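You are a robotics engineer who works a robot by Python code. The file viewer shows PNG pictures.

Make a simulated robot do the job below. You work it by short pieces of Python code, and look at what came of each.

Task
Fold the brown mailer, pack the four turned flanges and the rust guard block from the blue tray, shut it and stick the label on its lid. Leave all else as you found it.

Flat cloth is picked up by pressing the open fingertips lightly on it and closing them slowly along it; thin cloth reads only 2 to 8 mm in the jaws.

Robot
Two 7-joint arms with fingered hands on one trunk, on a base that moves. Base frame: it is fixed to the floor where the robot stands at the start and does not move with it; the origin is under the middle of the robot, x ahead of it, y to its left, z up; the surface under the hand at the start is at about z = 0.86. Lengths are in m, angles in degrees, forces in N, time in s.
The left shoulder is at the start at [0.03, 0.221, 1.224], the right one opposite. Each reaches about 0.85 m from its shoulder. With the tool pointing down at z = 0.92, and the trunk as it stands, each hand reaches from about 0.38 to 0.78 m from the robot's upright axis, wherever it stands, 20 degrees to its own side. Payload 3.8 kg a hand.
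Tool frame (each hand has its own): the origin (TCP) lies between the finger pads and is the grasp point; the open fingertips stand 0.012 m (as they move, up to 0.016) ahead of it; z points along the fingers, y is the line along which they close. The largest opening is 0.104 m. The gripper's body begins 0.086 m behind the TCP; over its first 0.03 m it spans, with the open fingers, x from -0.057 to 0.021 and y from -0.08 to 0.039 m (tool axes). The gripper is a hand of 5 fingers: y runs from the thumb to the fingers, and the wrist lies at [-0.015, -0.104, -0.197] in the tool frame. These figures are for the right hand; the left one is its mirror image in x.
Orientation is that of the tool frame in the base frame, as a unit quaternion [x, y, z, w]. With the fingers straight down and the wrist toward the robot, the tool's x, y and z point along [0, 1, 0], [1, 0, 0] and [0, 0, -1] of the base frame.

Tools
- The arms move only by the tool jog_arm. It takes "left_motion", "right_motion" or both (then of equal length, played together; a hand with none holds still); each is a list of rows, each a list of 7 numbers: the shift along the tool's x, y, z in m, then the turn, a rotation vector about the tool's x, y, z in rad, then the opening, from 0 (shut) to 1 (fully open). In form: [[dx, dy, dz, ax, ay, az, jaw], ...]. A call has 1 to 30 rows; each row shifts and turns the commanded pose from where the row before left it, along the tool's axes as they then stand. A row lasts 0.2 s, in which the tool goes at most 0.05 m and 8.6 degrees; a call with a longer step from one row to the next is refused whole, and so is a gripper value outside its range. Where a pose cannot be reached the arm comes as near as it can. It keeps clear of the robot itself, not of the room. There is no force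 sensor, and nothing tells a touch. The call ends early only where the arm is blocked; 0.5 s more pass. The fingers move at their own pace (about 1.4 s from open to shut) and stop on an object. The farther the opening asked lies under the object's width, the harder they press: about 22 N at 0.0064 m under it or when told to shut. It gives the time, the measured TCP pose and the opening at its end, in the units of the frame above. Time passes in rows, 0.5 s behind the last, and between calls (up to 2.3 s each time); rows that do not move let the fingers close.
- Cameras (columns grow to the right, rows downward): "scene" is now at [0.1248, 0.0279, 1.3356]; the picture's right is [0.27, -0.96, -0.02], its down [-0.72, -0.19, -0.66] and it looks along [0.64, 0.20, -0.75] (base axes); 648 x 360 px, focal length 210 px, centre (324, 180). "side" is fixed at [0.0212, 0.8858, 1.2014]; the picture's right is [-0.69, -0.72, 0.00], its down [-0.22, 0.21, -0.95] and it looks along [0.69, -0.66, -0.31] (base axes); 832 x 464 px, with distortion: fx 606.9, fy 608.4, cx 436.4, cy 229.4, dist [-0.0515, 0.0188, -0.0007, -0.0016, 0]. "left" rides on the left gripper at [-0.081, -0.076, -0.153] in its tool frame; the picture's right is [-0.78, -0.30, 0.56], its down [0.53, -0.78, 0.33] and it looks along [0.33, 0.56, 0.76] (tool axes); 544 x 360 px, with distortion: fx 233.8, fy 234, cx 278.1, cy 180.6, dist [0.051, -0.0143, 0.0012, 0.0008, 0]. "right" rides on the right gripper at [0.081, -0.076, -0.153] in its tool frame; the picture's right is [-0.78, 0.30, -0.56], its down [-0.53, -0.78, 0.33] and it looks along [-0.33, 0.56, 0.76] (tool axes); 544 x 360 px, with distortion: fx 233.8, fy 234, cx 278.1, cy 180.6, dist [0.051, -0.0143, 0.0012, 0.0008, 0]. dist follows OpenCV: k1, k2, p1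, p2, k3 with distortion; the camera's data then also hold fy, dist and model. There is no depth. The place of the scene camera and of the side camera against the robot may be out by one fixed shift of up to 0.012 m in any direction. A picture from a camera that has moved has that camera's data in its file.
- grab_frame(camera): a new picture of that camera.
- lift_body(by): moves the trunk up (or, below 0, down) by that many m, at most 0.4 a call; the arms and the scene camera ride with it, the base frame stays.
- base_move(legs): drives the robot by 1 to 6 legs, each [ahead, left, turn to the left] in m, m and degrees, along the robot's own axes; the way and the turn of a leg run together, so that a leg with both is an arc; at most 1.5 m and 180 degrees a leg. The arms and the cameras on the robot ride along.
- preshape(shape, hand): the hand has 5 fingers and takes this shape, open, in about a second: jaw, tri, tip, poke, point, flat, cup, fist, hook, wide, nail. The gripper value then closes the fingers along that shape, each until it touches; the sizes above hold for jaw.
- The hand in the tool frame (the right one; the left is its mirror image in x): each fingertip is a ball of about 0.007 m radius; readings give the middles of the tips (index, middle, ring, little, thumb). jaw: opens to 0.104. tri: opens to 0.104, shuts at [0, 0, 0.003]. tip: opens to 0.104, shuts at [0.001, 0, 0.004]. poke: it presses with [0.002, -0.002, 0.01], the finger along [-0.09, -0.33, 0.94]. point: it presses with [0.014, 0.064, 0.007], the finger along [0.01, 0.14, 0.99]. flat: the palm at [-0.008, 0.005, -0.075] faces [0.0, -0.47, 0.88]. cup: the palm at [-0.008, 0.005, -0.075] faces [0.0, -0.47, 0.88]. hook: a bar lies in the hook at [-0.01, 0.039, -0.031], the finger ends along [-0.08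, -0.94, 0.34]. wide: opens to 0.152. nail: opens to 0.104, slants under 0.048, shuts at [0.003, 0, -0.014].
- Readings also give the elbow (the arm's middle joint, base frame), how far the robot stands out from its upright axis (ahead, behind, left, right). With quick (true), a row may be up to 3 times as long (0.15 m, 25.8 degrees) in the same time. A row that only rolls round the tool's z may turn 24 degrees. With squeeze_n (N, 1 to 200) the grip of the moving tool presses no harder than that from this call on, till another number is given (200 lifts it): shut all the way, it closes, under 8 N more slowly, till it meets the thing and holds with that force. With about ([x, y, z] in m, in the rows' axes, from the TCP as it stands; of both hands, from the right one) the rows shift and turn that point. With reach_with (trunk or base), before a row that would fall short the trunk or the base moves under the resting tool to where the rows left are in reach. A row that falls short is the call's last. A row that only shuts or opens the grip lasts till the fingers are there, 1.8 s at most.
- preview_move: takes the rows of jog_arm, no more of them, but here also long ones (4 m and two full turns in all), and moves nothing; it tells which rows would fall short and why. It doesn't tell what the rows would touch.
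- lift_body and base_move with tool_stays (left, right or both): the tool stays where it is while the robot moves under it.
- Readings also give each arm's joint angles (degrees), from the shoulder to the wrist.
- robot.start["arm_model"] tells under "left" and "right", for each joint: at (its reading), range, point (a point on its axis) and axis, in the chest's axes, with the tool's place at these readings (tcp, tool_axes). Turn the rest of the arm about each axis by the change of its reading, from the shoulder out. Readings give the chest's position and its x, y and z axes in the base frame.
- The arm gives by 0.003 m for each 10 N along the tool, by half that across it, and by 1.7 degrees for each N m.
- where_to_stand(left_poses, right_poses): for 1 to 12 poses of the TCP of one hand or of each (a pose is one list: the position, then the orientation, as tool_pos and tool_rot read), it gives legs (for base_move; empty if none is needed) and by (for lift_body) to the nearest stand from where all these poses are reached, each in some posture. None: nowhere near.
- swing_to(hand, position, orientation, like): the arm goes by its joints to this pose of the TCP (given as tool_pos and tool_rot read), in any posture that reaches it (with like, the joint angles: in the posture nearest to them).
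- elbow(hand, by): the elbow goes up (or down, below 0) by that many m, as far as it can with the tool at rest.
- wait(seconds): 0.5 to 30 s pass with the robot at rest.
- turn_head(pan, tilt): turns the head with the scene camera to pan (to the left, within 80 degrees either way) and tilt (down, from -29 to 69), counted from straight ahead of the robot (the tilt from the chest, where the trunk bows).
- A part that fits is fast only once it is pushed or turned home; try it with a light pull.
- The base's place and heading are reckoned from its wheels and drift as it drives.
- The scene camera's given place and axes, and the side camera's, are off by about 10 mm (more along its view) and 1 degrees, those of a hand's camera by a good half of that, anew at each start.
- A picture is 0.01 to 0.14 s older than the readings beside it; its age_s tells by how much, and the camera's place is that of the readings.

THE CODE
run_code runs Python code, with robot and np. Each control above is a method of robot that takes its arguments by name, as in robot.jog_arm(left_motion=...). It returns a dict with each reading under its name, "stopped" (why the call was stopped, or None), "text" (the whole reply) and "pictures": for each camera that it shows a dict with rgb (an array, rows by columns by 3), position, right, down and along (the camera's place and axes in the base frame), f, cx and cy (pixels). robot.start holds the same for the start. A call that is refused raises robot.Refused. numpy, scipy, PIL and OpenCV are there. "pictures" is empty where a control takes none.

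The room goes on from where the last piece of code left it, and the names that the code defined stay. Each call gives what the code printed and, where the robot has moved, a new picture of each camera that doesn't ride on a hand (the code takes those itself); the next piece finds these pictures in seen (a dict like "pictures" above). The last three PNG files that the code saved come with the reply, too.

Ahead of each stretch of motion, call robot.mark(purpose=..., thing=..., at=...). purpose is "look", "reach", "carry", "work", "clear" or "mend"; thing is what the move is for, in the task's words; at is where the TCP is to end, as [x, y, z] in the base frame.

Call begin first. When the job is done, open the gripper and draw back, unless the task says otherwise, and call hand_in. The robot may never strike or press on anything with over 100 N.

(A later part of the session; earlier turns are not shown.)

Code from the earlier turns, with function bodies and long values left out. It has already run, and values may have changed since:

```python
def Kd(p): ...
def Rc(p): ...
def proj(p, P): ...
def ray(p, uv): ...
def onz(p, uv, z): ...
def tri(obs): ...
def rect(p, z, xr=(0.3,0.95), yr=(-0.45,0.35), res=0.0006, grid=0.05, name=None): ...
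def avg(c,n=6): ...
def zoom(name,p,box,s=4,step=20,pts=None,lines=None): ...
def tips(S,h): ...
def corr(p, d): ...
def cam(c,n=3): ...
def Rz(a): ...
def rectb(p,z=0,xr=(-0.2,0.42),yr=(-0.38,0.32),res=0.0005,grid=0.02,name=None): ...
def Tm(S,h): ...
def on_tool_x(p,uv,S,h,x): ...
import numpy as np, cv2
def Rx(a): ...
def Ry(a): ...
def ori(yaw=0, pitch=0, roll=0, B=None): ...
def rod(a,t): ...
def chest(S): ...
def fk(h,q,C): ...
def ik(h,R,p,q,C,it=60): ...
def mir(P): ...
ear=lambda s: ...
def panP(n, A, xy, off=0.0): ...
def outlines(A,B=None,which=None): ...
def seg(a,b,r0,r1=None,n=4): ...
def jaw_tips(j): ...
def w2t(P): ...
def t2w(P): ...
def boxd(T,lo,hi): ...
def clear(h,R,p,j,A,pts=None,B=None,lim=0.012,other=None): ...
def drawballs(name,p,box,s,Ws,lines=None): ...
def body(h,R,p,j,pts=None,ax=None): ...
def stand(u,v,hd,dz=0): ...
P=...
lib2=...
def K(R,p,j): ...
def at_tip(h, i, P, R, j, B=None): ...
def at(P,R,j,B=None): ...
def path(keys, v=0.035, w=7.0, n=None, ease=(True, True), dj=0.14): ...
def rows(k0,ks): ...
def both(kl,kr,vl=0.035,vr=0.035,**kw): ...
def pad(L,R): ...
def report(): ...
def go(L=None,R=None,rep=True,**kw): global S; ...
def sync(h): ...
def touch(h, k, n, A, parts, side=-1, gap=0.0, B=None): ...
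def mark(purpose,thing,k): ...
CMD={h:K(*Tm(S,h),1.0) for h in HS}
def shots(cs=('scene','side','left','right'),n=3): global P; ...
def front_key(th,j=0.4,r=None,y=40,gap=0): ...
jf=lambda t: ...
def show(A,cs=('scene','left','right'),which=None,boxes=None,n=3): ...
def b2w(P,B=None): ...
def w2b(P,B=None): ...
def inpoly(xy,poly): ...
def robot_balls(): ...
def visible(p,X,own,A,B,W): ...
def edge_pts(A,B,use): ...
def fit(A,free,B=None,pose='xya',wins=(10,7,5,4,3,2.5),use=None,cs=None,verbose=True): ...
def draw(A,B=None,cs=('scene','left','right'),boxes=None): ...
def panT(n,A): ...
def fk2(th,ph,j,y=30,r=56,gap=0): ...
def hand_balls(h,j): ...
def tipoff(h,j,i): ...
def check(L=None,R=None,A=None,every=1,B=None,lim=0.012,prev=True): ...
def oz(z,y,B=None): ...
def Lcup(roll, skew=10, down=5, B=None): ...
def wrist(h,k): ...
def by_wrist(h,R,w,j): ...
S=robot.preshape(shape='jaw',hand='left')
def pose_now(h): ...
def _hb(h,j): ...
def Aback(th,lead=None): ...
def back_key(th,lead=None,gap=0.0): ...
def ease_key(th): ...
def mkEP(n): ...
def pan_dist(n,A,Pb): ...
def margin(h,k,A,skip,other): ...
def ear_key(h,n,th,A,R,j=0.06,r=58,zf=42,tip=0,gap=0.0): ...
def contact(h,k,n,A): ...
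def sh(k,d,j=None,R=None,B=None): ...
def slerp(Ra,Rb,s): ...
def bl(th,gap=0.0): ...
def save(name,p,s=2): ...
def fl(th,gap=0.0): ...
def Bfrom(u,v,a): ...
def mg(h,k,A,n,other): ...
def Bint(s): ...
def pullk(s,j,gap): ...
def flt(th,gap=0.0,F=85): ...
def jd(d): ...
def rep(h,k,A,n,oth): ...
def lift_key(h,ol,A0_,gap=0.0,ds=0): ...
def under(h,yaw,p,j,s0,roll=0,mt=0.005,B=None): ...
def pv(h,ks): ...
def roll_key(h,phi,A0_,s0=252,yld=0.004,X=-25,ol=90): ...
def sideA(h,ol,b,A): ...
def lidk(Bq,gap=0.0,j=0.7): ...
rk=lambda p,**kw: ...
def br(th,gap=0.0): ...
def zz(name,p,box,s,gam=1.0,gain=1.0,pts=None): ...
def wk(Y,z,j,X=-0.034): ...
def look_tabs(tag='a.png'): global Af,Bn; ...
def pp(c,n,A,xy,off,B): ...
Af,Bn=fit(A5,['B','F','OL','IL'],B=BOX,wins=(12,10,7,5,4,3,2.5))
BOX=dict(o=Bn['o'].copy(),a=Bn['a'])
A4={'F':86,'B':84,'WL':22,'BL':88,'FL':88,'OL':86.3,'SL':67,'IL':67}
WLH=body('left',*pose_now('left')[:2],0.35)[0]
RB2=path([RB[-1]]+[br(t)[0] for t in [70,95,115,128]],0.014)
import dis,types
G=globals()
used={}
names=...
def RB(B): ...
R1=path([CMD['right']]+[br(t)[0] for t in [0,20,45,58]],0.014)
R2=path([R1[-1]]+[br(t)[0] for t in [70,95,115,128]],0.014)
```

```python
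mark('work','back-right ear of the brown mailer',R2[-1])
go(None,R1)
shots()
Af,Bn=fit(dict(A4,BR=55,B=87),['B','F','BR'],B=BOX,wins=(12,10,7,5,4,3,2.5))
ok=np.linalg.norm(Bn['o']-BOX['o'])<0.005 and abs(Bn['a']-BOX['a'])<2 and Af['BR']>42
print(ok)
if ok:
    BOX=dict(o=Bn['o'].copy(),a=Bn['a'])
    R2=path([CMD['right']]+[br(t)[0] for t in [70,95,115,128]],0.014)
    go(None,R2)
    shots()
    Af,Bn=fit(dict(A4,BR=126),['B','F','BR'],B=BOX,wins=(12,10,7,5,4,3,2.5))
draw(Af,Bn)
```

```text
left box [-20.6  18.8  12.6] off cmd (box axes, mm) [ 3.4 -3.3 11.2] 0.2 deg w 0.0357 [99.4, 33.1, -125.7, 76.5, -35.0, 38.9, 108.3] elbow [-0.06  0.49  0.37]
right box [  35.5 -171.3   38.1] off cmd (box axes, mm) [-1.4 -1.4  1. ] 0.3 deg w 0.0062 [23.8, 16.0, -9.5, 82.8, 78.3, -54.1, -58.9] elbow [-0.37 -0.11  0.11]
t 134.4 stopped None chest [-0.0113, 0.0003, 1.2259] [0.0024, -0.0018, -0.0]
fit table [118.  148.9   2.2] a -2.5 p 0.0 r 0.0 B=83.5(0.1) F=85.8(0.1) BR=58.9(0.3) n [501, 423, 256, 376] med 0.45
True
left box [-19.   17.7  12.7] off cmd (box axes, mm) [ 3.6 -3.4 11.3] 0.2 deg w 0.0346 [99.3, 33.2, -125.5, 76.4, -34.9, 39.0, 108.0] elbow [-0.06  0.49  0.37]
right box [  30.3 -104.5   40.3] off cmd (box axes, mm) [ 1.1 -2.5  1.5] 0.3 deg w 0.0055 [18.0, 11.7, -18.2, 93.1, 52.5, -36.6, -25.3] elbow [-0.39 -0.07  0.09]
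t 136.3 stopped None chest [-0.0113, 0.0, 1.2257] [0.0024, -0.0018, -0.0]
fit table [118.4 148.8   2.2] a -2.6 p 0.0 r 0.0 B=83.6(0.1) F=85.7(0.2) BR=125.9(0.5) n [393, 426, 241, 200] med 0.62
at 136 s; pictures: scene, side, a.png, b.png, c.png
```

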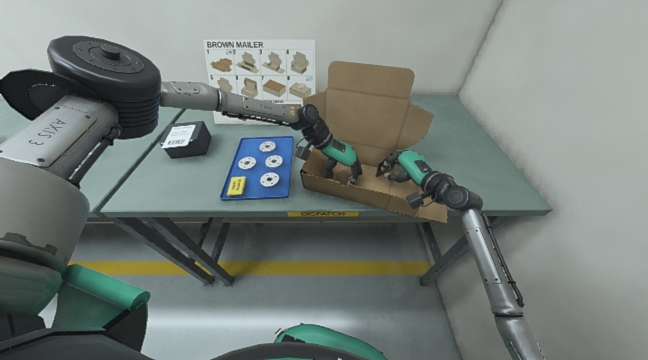

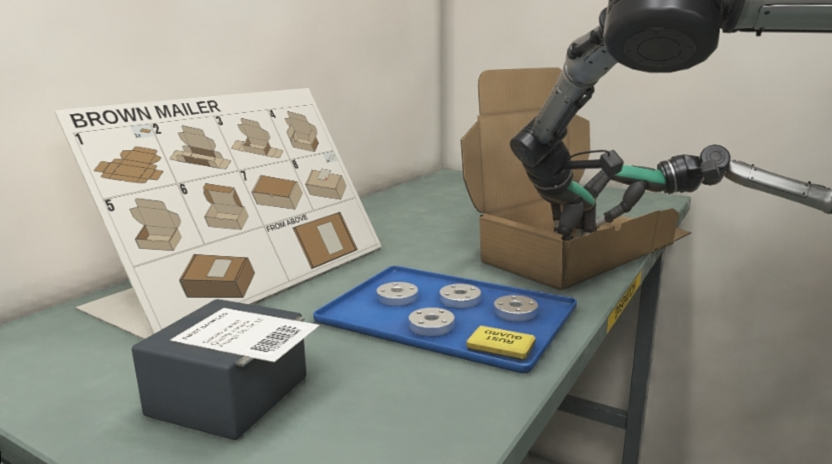

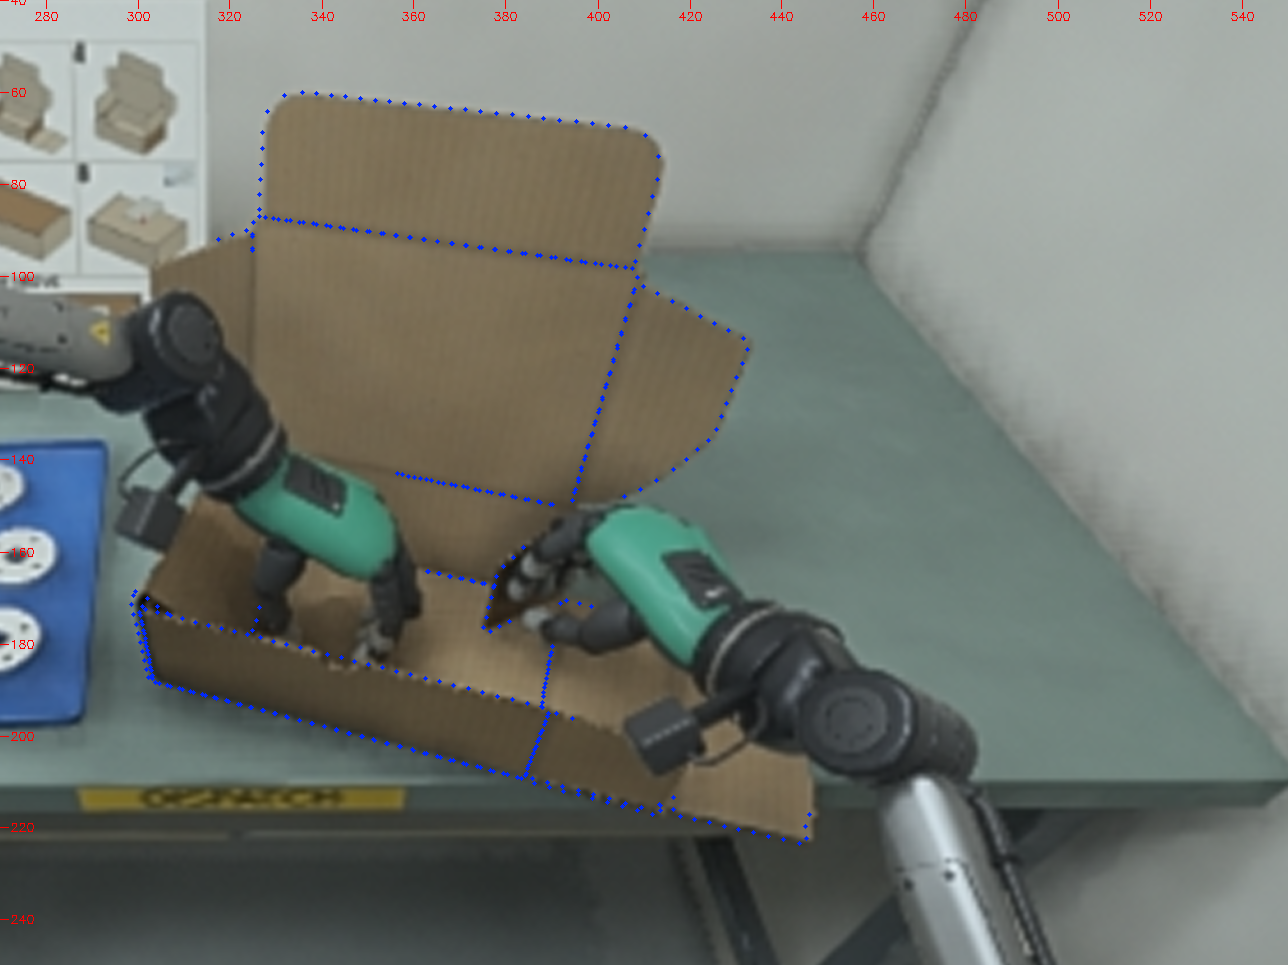

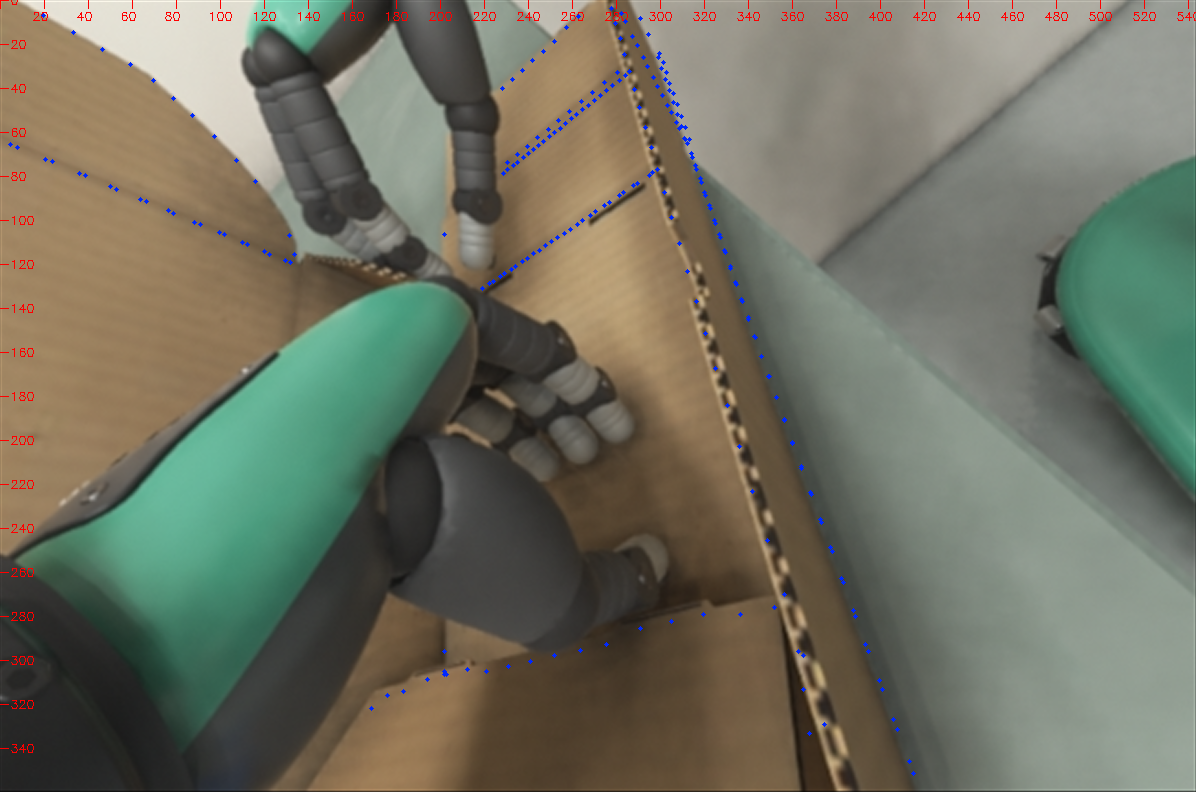

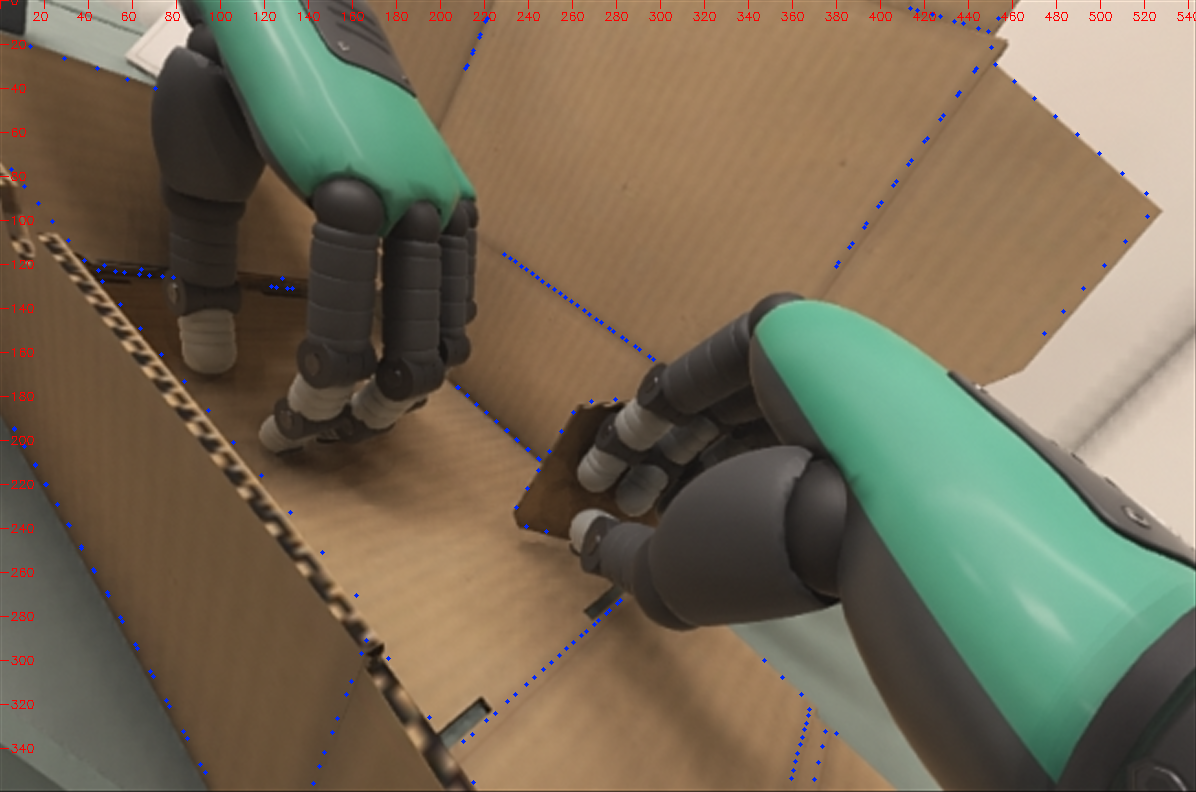

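```python
BOX=dict(o=Bn['o'].copy(),a=Bn['a'])
A4={'F':86,'B':83.6,'WL':22,'BL':88,'FL':88,'OL':86.3,'SL':65,'IL':65,'BR':82}
def frt(th,gap=0.0,F=87):
    A=dict(A4); A['F']=F; A['FR']=th
    R=ori(np.interp(th,[0,45,70,100,130],[26,55,78,97,106]),np.interp(th,[0,45],[13,15]),-np.interp(th,[0,45,90,130],[0,10,10,0]))
    k=at_tip('right',4,panP('FR',A,(-(79.5+31),-120.5-np.interp(th,[0,90,130],[46,46,52])),-0.009),R,np.interp(th,[0,40],[0.3,0.18]))
    return touch('right',k,'FR',A,['thumb'],gap=gap),A
for t in [0,20,45,60,70,85,100,115,134]:
    k,A=frt(t); print(t,(w2b(k[1])*1000).round(0),contact('right',k,'FR',A),margin('right',k,A,['FR'],WLH),mg('right',k,A,'FR',WLH))
k2=frt(0,0.011)[0]; k2=K(k2[0],k2[1],0.34)
keys=[CMD['right'],br(105)[0],br(78,0.004)[0],at((-0.005,-0.175,0.070),ori(42,28,2),0.2),at((-0.050,-0.170,0.100),ori(32,18),0.34),sh(k2,(0.002,-0.002,0.050)),sh(k2,(0,0,0.02)),k2]
RA=path(keys,0.024)
RF=path([k2]+[frt(t)[0] for t in [0,20,45,58,70,85,100,115,128,134]],0.014)
print(len(RA),len(RF))
check(None,RA,A4,lim=0.010,prev=False)
check(None,RA+RF,A4,every=3,lim=-0.05)
```

```text
0 [ -70. -157.   37.] ('thumb_tip', array([-110., -167.])) (np.float64(0.022890469099098868), 'OR/thumb_tip') (21, 'index_tip')
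20 [ -60. -154.   38.] ('thumb_tip', array([-111., -167.])) (np.float64(0.02223337795699776), 'OR/thumb_tip') (18, 'index_tip')
45 [ -47. -146.   38.] ('thumb_tip', array([-110., -166.])) (np.float64(0.019628806194233368), 'BR/ring') (14, 'index_tip')
60 [ -41. -136.   39.] ('thumb_tip', array([-111., -166.])) (np.float64(0.005290605894848162), 'BR/little_tip') (14, 'index_tip')
70 [ -39. -129.   39.] ('thumb_tip', array([-110., -166.])) (np.float64(0.004950724979517806), 'BR/little_tip') (14, 'index_tip')
85 [ -37. -118.   39.] ('thumb_tip', array([-110., -167.])) (np.float64(0.019607141184369403), 'BR/little_tip') (15, 'index_tip')
100 [ -36. -106.   39.] ('thumb_tip', array([-110., -168.])) (np.float64(0.02384611522596429), 'F/index') (14, 'ring_tip')
115 [-36. -92.  40.] ('thumb_tip', array([-110., -170.])) (np.float64(0.012684471274567267), 'other/ring') (10, 'ring_tip')
134 [-42. -76.  39.] ('thumb_tip', array([-110., -172.])) (np.float64(-0.005734625993398355), 'other/ring') (6, 'middle_tip')
12 15
0 r [  25. -112.   39.] j0.06 [ 18.  14. -19.  93.  58. -37. -29.]  BR/ring_tip -7
1 r [  23. -131.   40.] j0.06 [ 19.  19. -19.  92.  68. -39. -37.]  BR/index -7
2 r [  27. -154.   39.] j0.06 [ 22.  22. -18.  89.  78. -42. -48.]  BR/index_tip 6
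3 r [  19. -167.   48.] j0.10 [ 20.  25. -18.  95.  71. -42. -39.]  
4 r [  -1. -174.   66.] j0.18 [ 17.  28. -19. 106.  54. -45. -20.]  
5 r [ -19. -175.   82.] j0.26 [ 16.  28. -19. 113.  42. -52.  -8.]  
6 r [ -38. -172.   97.] j0.32 [ 17.  26. -20. 120.  32. -62.   2.]  
7 r [ -59. -168.   99.] j0.34 [ 16.  24. -22. 124.  24. -70.   9.]  
8 r [ -79. -159.   88.] j0.34 [ 15.  22. -25. 126.  17. -75.  14.]  
9 r [ -81. -157.   67.] j0.34 [ 13.  23. -26. 125.  15. -72.  15.]  FR/thumb_tip 10
10 r [ -81. -157.   47.] j0.34 [ 11.  23. -26. 124.  14. -68.  15.]  
11 r [ -81. -157.   37.] j0.34 [ 10.  23. -27. 123.  14. -66.  14.]  
0 r [  25. -112.   39.] j0.06 [ 18.  14. -19.  93.  58. -37. -29.]  
3 r [  19. -167.   48.] j0.10 [ 20.  25. -18.  95.  71. -42. -39.]  
6 r [ -38. -172.   97.] j0.32 [ 17.  26. -20. 120.  32. -62.   2.]  
9 r [ -81. -157.   67.] j0.34 [ 13.  23. -26. 125.  15. -72.  15.]  
12 r [ -74. -157.   37.] j0.32 [ 11.  23. -27. 121.  14. -66.  14.]  
15 r [ -57. -153.   38.] j0.22 [ 18.  29. -29. 116.  31. -59.  -3.]  
18 r [ -44. -141.   38.] j0.18 [ 27.  34. -34. 107.  54. -54. -28.]  
21 r [ -38. -123.   39.] j0.18 [ 37.  31. -37.  93.  77. -61. -56.]  
24 r [-36. -93.  40.] j0.18 [ 49.  20. -42.  72.  89. -77. -73.]  OTHER/ring 33
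26 r [-42. -76.  39.] j0.18 [ 53.  16. -44.  65.  91. -81. -75.]  OTHER/ring 13
every row is in reach
at 136 s; pictures: scene, side
```

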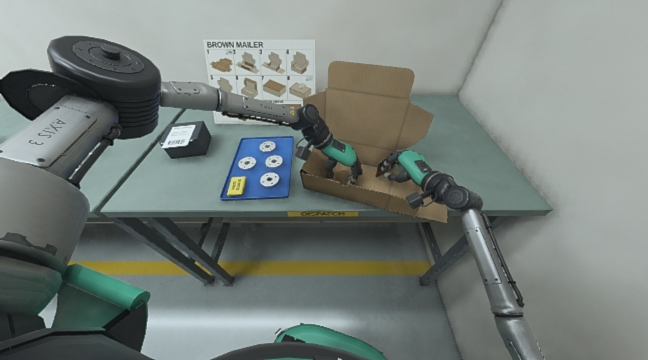

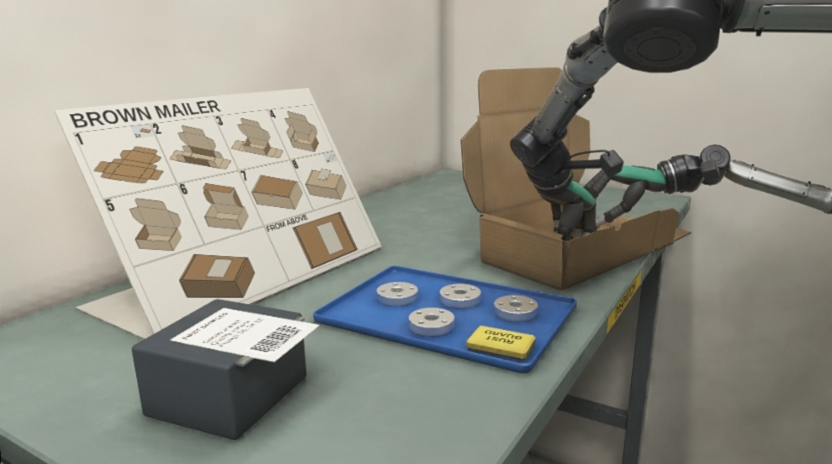

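```python
def frt(th,gap=0.0,F=87):
    A=dict(A4); A['F']=F; A['FR']=th
    R=ori(np.interp(th,[0,45,70,100,130],[26,55,78,97,106]),np.interp(th,[0,45,90,130],[13,17,19,28]),-np.interp(th,[0,45,90,130],[0,14,14,0]))
    k=at_tip('right',4,panP('FR',A,(-(79.5+32),-120.5-np.interp(th,[0,90,130],[45,44,49])),-0.009),R,np.interp(th,[0,40,100,130],[0.3,0.18,0.18,0.2]))
    return touch('right',k,'FR',A,['thumb'],gap=gap),A
for t in [45,60,70,85,100,115,134]:
    k,A=frt(t); print(t,(w2b(k[1])*1000).round(0),contact('right',k,'FR',A),margin('right',k,A,['FR'],WLH),mg('right',k,A,'FR',WLH))
RA=path(keys,0.024,ease=(True,False))
RF=path([k2]+[frt(t)[0] for t in [0,20,45,58]],0.014,ease=(False,True))
print(pv('right',RA+RF+path([RF[-1]]+[frt(t)[0] for t in [70,85,100,115,128,134]],0.016)))
```

```text
45 [ -49. -145.   40.] ('thumb_tip', array([-111., -165.])) (np.float64(0.020808768314686074), 'F/index') (13, 'index')
60 [ -44. -135.   40.] ('thumb_tip', array([-112., -165.])) (np.float64(0.009732229773491537), 'BR/little_tip') (13, 'index')
70 [ -41. -129.   41.] ('thumb_tip', array([-111., -165.])) (np.float64(0.009419943018652524), 'BR/little_tip') (12, 'index')
85 [ -39. -118.   41.] ('thumb_tip', array([-112., -165.])) (np.float64(0.018838851162891725), 'F/index') (13, 'index')
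100 [ -39. -107.   42.] ('thumb_tip', array([-111., -166.])) (np.float64(0.020039332803024328), 'F/index') (12, 'little_tip')
115 [-39. -94.  43.] ('thumb_tip', array([-111., -168.])) (np.float64(0.02030259148443027), 'other/ring_tip') (8, 'ring_tip')
134 [-44. -79.  44.] ('thumb_tip', array([-112., -169.])) (np.float64(0.006880418107026207), 'other/little_tip') (5, 'middle_tip')
every row is in reach
at 136 s; pictures: scene, side
```

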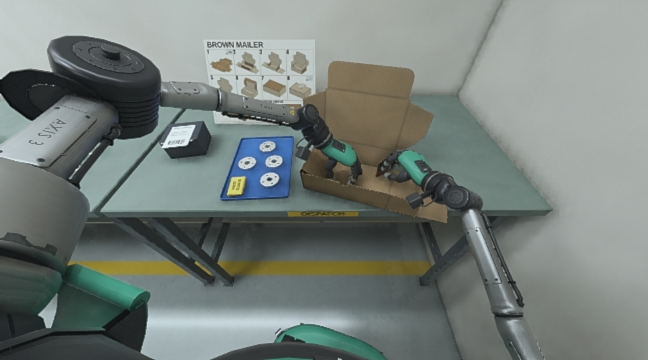

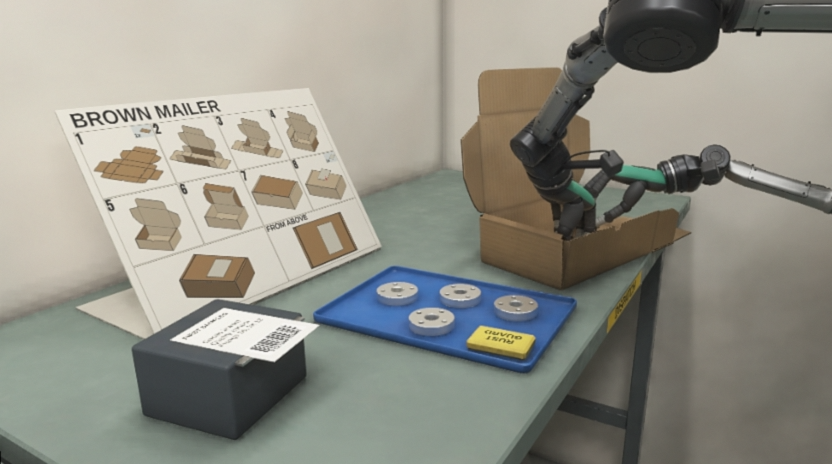

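```python
mark('reach','front-right ear of the brown mailer',k2)
go(None,path(keys,0.024))
mark('work','front-right ear of the brown mailer',frt(134)[0])
go(None,path([k2]+[frt(t)[0] for t in [0,20,45,58]],0.014))
shots()
Af,Bn=fit(dict(A4,FR=48),['B','F','BR','FR'],B=BOX,wins=(12,10,7,5,4,3,2.5))
ok=np.linalg.norm(Bn['o']-BOX['o'])<0.005 and abs(Bn['a']-BOX['a'])<2 and Af['FR']>38
print(ok)
if ok:
    BOX=dict(o=Bn['o'].copy(),a=Bn['a'])
    go(None,path([CMD['right']]+[frt(t,F=Af['F'])[0] for t in [70,85,100,115,128,133]],0.015))
    shots()
    Af,Bn=fit(dict(A4,FR=128),['B','F','BR','FR'],B=BOX,wins=(12,10,7,5,4,3,2.5))
draw(Af,Bn)
```

```text
left box [-20.   17.1  12. ] off cmd (box axes, mm) [ 3.  -4.  10.6] 0.2 deg w 0.0365 [99.3, 33.1, -125.5, 76.3, -35.0, 39.0, 108.1] elbow [-0.06  0.49  0.37]
right box [ -80.9 -158.3   39.9] off cmd (box axes, mm) [ 0.4 -1.4  3.3] 0.1 deg w 0.0342 [9.0, 21.5, -25.2, 122.9, 13.5, -67.3, 12.7] elbow [-0.44 -0.1   0.09]
t 140.1 stopped None chest [-0.0109, 0.0, 1.2257] [0.0024, -0.0018, -0.0]
left box [-19.8  15.8  11.3] off cmd (box axes, mm) [ 3.3 -5.3  9.9] 0.6 deg w 0.0348 [98.8, 33.3, -125.0, 76.3, -34.6, 38.8, 107.5] elbow [-0.06  0.49  0.37]
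right box [ -43.7 -136.9   42.7] off cmd (box axes, mm) [ 0.4 -0.2  2.5] 0.2 deg w 0.0173 [25.8, 34.0, -33.1, 107.2, 58.6, -51.5, -37.5] elbow [-0.4  -0.17  0.14]
t 142.4 stopped None chest [-0.0108, -0.0002, 1.2258] [0.0024, -0.0018, -0.0]
fit table [118.4 147.1   2.2] a -2.4 p 0.0 r 0.0 B=83.8(0.1) F=93.3(0.2) BR=86.8(0.6) FR=48.2(0.8) n [407, 451, 215, 314] med 0.64
True
left box [-20.2  17.7  11.2] off cmd (box axes, mm) [ 3.3 -5.1  9.8] 0.6 deg w 0.0361 [98.9, 33.3, -125.1, 76.4, -34.7, 38.8, 107.6] elbow [-0.06  0.49  0.37]
right box [-38.2 -82.6  41.5] off cmd (box axes, mm) [ 1.6 -3.   2.1] 0.3 deg w 0.0214 [50.7, 14.2, -37.2, 56.4, 99.6, -84.6, -85.2] elbow [-0.26 -0.11  0.19]
t 145.2 stopped None chest [-0.0101, -0.0005, 1.2254] [0.0024, -0.0018, -0.0]
fit table [119.3 147.9   2.2] a -2.6 p 0.0 r 0.0 B=83.7(0.1) F=90.6(0.2) BR=83.1(0.4) FR=127.4(0.9) n [437, 445, 179, 232] med 0.56
at 145 s; pictures: scene, side, a.png, b.png, c.png
```

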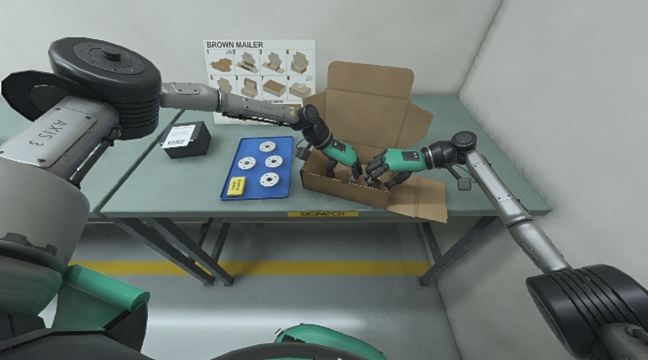

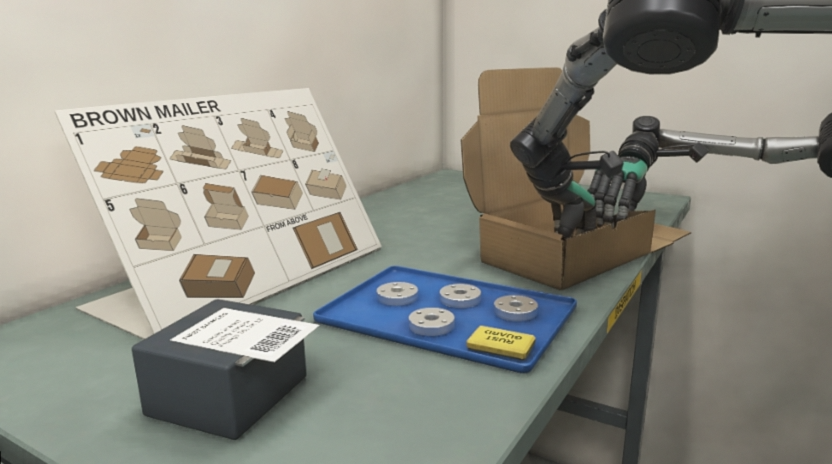

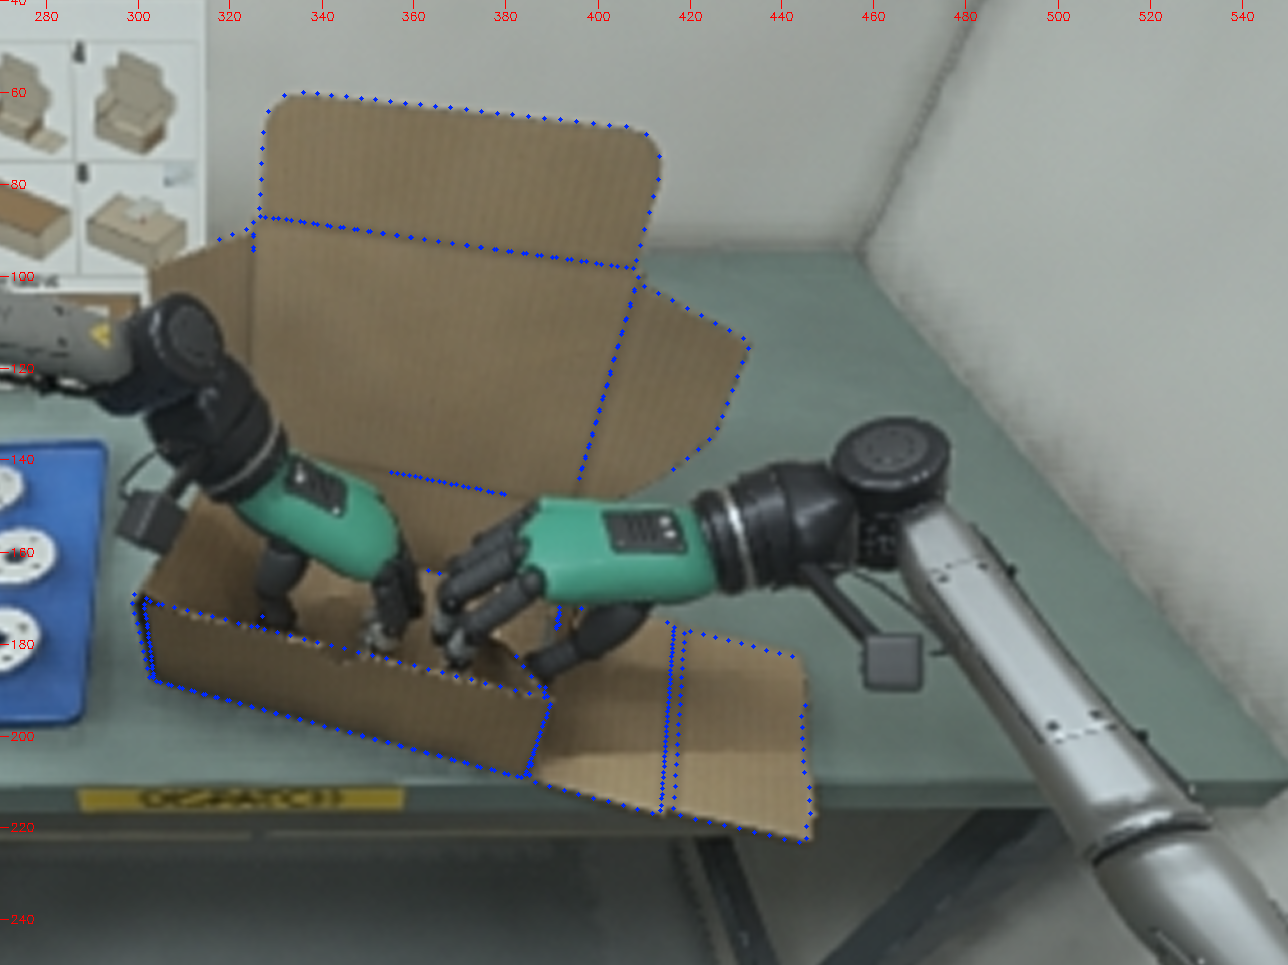

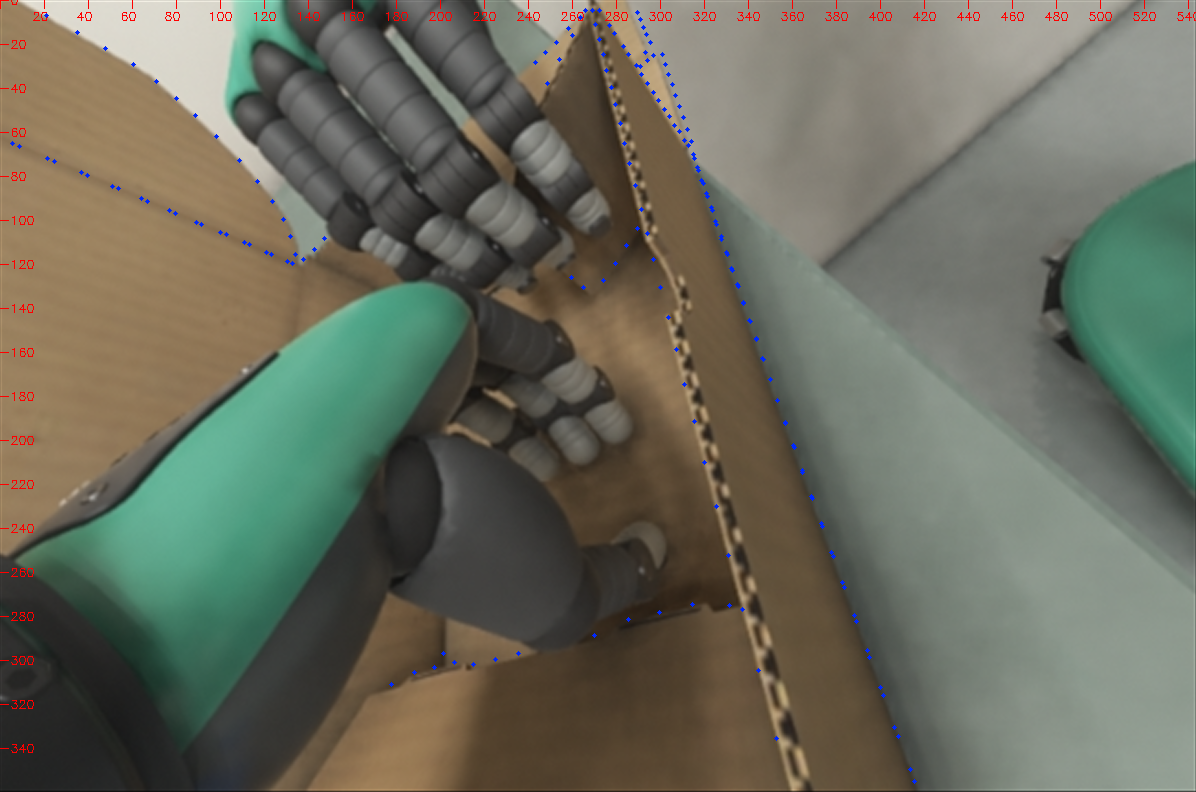

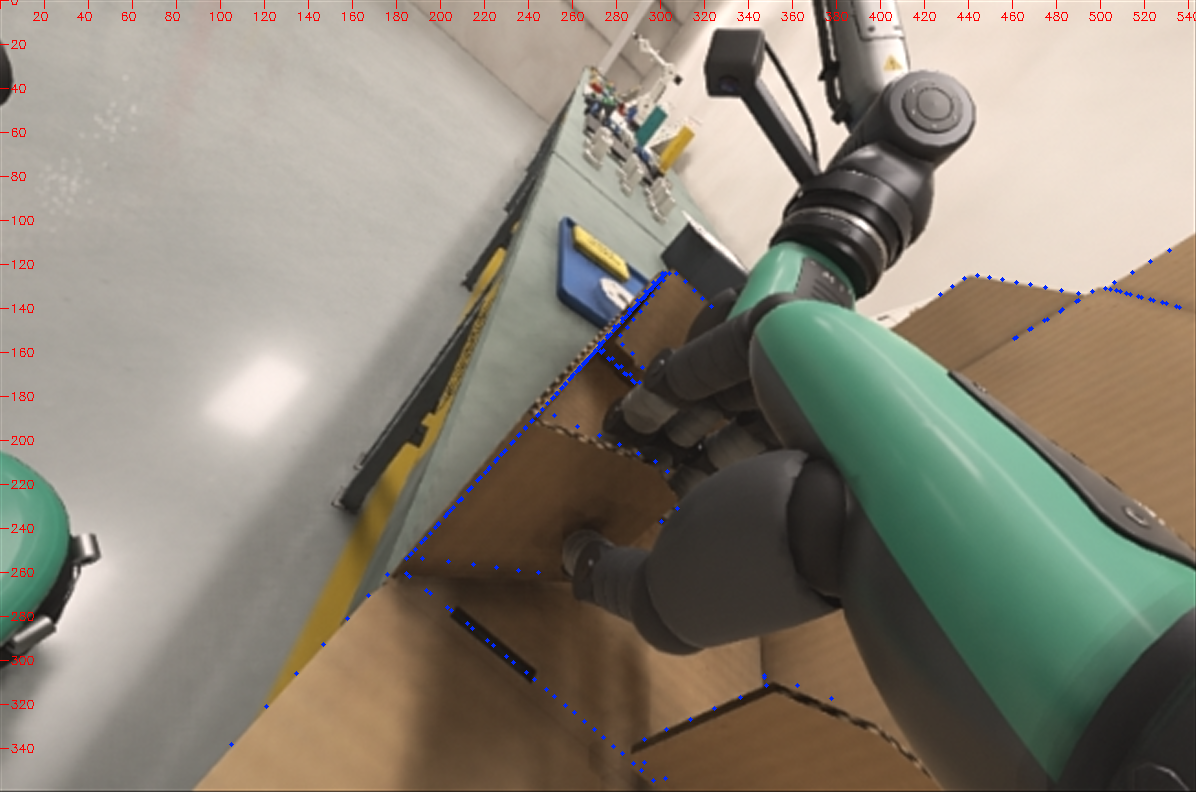

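```python
import inspect, time
import linecache
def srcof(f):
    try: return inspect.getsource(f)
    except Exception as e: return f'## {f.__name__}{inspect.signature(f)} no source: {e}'
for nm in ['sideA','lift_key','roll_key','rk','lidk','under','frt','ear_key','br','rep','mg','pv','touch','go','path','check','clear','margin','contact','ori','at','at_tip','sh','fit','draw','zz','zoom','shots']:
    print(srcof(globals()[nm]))
```

```text
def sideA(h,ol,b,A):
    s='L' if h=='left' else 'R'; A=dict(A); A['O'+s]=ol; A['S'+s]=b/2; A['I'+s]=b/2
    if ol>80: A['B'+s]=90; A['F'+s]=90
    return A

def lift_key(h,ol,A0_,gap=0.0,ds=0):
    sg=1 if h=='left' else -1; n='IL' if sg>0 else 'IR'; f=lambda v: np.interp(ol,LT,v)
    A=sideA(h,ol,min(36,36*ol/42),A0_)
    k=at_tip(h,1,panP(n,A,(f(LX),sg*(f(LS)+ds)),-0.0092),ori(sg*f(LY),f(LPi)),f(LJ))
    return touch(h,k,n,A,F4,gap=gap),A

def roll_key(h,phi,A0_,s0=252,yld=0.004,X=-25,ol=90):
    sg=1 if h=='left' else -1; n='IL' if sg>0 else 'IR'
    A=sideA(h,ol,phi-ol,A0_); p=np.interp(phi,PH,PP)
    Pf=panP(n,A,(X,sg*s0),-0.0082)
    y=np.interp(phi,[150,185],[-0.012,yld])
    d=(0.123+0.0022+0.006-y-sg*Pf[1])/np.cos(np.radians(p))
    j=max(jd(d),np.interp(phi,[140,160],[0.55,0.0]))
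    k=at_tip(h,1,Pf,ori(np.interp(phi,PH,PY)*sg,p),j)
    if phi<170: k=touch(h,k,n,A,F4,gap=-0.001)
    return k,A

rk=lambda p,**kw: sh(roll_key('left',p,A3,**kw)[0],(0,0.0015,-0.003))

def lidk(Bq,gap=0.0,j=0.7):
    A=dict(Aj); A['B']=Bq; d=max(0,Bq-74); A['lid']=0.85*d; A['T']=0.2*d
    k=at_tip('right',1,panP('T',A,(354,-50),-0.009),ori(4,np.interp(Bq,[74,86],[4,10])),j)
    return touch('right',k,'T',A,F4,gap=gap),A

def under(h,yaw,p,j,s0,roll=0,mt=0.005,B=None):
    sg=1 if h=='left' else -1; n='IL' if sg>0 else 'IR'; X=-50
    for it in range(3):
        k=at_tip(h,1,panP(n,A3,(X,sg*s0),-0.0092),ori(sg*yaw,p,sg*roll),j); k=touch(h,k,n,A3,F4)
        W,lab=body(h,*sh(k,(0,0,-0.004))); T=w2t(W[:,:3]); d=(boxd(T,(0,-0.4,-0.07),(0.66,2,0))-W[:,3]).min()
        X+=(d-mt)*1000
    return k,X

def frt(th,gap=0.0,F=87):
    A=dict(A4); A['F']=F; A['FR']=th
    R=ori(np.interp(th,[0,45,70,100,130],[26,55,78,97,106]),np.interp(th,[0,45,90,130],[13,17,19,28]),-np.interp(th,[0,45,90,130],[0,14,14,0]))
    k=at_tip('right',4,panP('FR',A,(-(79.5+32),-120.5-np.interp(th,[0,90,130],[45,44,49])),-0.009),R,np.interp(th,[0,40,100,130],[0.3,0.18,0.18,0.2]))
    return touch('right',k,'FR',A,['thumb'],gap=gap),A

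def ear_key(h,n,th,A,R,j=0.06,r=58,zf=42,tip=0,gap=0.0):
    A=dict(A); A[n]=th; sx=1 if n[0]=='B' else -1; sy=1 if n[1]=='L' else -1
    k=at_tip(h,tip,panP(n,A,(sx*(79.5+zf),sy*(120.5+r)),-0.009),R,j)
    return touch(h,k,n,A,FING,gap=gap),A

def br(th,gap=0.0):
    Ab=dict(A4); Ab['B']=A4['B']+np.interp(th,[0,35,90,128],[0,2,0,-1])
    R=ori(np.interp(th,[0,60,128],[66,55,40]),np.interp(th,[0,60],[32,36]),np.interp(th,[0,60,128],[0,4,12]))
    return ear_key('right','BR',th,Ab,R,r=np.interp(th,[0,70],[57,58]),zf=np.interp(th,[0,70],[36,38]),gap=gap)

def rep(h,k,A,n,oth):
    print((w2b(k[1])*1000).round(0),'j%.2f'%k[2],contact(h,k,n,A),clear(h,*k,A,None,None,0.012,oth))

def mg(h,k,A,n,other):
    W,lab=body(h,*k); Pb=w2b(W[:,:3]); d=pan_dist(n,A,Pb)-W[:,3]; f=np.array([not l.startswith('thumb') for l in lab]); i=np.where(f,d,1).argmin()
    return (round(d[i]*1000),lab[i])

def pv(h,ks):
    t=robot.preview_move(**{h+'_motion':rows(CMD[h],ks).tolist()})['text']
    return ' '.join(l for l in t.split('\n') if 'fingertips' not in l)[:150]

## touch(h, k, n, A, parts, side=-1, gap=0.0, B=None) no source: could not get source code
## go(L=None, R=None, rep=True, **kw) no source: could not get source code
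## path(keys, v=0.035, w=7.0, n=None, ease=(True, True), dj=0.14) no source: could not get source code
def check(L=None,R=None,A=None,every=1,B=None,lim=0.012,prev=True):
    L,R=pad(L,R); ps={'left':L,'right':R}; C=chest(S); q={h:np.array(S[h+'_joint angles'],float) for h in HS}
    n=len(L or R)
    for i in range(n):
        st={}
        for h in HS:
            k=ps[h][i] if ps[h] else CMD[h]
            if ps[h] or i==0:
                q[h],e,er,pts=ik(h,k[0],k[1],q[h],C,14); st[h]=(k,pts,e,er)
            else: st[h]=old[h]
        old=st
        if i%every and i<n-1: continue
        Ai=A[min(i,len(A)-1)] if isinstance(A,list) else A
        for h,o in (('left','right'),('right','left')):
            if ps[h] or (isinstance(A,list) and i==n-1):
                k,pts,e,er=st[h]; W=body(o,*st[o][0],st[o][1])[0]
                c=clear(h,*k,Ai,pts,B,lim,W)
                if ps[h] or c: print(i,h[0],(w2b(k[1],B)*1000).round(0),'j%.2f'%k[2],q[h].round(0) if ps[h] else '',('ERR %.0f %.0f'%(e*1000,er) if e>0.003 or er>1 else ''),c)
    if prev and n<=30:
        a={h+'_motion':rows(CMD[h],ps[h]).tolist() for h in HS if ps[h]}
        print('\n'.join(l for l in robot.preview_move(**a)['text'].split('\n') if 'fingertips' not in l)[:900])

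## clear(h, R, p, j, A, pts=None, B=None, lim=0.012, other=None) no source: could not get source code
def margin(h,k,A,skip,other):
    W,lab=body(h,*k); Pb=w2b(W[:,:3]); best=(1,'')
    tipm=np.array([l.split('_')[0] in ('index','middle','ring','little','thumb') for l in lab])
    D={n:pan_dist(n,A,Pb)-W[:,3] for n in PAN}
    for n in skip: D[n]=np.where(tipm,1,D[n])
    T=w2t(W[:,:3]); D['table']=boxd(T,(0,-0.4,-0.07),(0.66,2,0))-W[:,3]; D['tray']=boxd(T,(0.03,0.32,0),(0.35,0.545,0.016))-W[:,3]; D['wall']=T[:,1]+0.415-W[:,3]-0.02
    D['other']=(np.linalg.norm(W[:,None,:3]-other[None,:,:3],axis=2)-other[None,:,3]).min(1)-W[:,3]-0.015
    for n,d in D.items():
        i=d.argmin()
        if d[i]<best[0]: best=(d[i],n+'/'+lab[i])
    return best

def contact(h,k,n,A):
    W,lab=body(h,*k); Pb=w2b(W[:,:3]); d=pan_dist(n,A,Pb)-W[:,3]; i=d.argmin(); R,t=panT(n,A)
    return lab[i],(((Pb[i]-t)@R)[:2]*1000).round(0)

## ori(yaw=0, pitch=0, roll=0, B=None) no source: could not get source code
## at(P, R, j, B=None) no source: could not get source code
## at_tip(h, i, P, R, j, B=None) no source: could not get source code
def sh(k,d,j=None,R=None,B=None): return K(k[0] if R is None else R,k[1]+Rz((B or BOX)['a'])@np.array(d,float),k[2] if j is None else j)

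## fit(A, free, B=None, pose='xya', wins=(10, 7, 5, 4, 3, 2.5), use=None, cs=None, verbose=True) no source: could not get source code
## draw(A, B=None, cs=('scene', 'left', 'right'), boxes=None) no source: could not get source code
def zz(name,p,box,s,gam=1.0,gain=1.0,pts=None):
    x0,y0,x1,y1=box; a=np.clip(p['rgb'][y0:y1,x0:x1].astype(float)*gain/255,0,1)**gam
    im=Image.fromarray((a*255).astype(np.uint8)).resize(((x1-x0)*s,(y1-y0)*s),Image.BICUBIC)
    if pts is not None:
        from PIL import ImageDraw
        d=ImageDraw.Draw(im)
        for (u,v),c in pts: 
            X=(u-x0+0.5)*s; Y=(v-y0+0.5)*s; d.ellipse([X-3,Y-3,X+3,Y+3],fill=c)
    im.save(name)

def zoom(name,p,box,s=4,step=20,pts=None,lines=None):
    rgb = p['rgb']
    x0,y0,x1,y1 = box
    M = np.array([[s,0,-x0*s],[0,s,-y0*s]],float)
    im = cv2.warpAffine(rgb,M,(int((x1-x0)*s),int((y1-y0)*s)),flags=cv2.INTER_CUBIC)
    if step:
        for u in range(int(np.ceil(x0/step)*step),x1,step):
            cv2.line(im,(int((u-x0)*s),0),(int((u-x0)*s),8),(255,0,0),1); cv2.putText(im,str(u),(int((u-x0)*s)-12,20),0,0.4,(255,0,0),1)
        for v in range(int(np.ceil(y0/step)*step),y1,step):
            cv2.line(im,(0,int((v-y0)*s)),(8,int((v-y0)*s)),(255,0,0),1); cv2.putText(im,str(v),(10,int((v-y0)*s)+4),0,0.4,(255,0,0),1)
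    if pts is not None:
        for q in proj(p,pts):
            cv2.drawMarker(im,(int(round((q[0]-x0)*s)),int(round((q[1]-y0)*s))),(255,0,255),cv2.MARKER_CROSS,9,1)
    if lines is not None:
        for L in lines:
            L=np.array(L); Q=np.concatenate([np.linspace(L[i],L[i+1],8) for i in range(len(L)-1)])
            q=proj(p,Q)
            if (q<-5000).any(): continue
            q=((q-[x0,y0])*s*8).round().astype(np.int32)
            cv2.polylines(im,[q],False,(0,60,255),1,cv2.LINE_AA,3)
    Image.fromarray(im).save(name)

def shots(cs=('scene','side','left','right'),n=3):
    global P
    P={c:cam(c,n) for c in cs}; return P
at 145 s; pictures: none, as the robot has not moved
```

```python
shots()
for v in ['LT','LX','LY','LS','LJ','LPi','PH','PP','PY']: print(v, globals()[v])
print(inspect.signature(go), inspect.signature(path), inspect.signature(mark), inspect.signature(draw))
try: print(lib2[:6000] if isinstance(lib2,str) else type(lib2))
except Exception as e: print(e)
zz('a.png',P['scene'],(200,40,648,360),3)
zz('b.png',P['side'],(200,60,832,464),2)
zz('c.png',P['right'],(0,0,544,360),2)
```

```text
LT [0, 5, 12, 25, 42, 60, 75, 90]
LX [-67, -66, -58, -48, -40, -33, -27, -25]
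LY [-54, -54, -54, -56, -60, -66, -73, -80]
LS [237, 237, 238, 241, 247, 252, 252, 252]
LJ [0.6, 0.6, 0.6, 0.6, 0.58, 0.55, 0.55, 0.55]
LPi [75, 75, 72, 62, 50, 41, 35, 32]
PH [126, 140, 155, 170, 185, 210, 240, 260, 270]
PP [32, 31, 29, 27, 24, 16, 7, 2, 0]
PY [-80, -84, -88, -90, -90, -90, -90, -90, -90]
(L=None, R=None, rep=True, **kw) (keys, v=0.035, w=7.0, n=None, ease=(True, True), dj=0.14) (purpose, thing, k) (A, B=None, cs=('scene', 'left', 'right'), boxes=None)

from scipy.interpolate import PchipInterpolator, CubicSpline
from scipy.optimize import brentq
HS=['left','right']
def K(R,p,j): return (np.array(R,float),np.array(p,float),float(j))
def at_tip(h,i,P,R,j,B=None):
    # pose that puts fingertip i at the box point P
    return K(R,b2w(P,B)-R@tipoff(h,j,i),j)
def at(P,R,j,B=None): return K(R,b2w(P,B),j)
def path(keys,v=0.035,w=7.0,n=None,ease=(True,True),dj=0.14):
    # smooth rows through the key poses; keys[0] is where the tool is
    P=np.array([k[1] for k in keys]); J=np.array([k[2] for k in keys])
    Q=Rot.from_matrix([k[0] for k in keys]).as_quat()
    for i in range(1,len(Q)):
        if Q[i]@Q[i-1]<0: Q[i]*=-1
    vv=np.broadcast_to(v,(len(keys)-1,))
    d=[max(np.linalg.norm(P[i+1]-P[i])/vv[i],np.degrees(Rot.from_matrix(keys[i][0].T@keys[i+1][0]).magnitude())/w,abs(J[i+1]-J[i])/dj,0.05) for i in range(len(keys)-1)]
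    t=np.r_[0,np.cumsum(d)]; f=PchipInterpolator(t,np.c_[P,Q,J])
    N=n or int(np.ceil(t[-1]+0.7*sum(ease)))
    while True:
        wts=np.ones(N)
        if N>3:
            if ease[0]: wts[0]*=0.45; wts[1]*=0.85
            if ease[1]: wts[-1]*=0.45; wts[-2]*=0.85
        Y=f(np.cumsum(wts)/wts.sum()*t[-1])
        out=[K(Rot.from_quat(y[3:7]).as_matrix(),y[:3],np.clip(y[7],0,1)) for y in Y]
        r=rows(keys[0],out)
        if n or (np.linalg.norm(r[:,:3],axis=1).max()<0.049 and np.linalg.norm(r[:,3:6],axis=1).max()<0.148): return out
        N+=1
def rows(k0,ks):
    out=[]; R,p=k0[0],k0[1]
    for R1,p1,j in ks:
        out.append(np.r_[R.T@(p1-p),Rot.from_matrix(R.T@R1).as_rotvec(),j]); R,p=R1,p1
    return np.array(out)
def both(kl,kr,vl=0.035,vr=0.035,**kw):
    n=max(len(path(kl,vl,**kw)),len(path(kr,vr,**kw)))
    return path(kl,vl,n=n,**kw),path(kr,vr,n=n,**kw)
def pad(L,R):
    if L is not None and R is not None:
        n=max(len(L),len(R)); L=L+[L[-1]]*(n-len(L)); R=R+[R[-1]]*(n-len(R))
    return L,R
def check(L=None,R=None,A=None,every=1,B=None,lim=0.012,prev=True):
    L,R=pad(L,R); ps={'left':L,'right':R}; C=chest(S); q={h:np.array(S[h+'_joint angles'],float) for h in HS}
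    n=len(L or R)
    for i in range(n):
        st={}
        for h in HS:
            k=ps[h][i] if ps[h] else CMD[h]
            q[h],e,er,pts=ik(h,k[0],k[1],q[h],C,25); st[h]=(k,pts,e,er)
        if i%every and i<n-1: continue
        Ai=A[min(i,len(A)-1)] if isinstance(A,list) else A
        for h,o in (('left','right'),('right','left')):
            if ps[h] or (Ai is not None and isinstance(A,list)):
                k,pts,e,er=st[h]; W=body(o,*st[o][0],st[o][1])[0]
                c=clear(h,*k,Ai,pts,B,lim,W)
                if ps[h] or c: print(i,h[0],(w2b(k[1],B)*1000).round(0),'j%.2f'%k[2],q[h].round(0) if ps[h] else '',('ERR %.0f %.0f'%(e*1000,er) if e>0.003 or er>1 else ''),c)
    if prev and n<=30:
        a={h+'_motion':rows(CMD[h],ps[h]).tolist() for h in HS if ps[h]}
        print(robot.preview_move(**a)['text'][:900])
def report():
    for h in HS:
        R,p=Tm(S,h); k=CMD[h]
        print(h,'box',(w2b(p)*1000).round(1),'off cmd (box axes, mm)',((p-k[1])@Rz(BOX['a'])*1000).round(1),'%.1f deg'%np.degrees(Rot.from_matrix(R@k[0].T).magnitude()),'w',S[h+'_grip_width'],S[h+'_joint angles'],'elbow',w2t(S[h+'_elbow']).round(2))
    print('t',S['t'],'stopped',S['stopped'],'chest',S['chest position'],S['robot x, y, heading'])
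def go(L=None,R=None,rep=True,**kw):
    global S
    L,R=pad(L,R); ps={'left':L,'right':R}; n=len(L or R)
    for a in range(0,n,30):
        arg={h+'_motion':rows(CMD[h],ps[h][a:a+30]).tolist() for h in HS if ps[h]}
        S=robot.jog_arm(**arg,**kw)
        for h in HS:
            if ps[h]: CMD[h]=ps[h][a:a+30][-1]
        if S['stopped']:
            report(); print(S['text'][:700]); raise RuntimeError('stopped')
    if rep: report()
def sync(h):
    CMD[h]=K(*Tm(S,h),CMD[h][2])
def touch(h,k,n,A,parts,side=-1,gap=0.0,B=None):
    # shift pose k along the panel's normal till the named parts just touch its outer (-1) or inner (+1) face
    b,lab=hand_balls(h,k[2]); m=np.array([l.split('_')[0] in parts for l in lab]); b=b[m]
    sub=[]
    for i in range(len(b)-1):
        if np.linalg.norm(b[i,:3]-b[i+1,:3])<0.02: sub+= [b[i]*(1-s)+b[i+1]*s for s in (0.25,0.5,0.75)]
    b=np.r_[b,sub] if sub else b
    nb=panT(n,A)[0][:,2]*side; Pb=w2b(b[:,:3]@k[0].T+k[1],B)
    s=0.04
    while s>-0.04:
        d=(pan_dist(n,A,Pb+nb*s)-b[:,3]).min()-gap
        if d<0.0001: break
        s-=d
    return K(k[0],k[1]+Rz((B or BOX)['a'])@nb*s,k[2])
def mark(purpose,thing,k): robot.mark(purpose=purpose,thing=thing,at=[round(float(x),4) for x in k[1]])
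at 145 s; pictures: a.png, b.png, c.png
```

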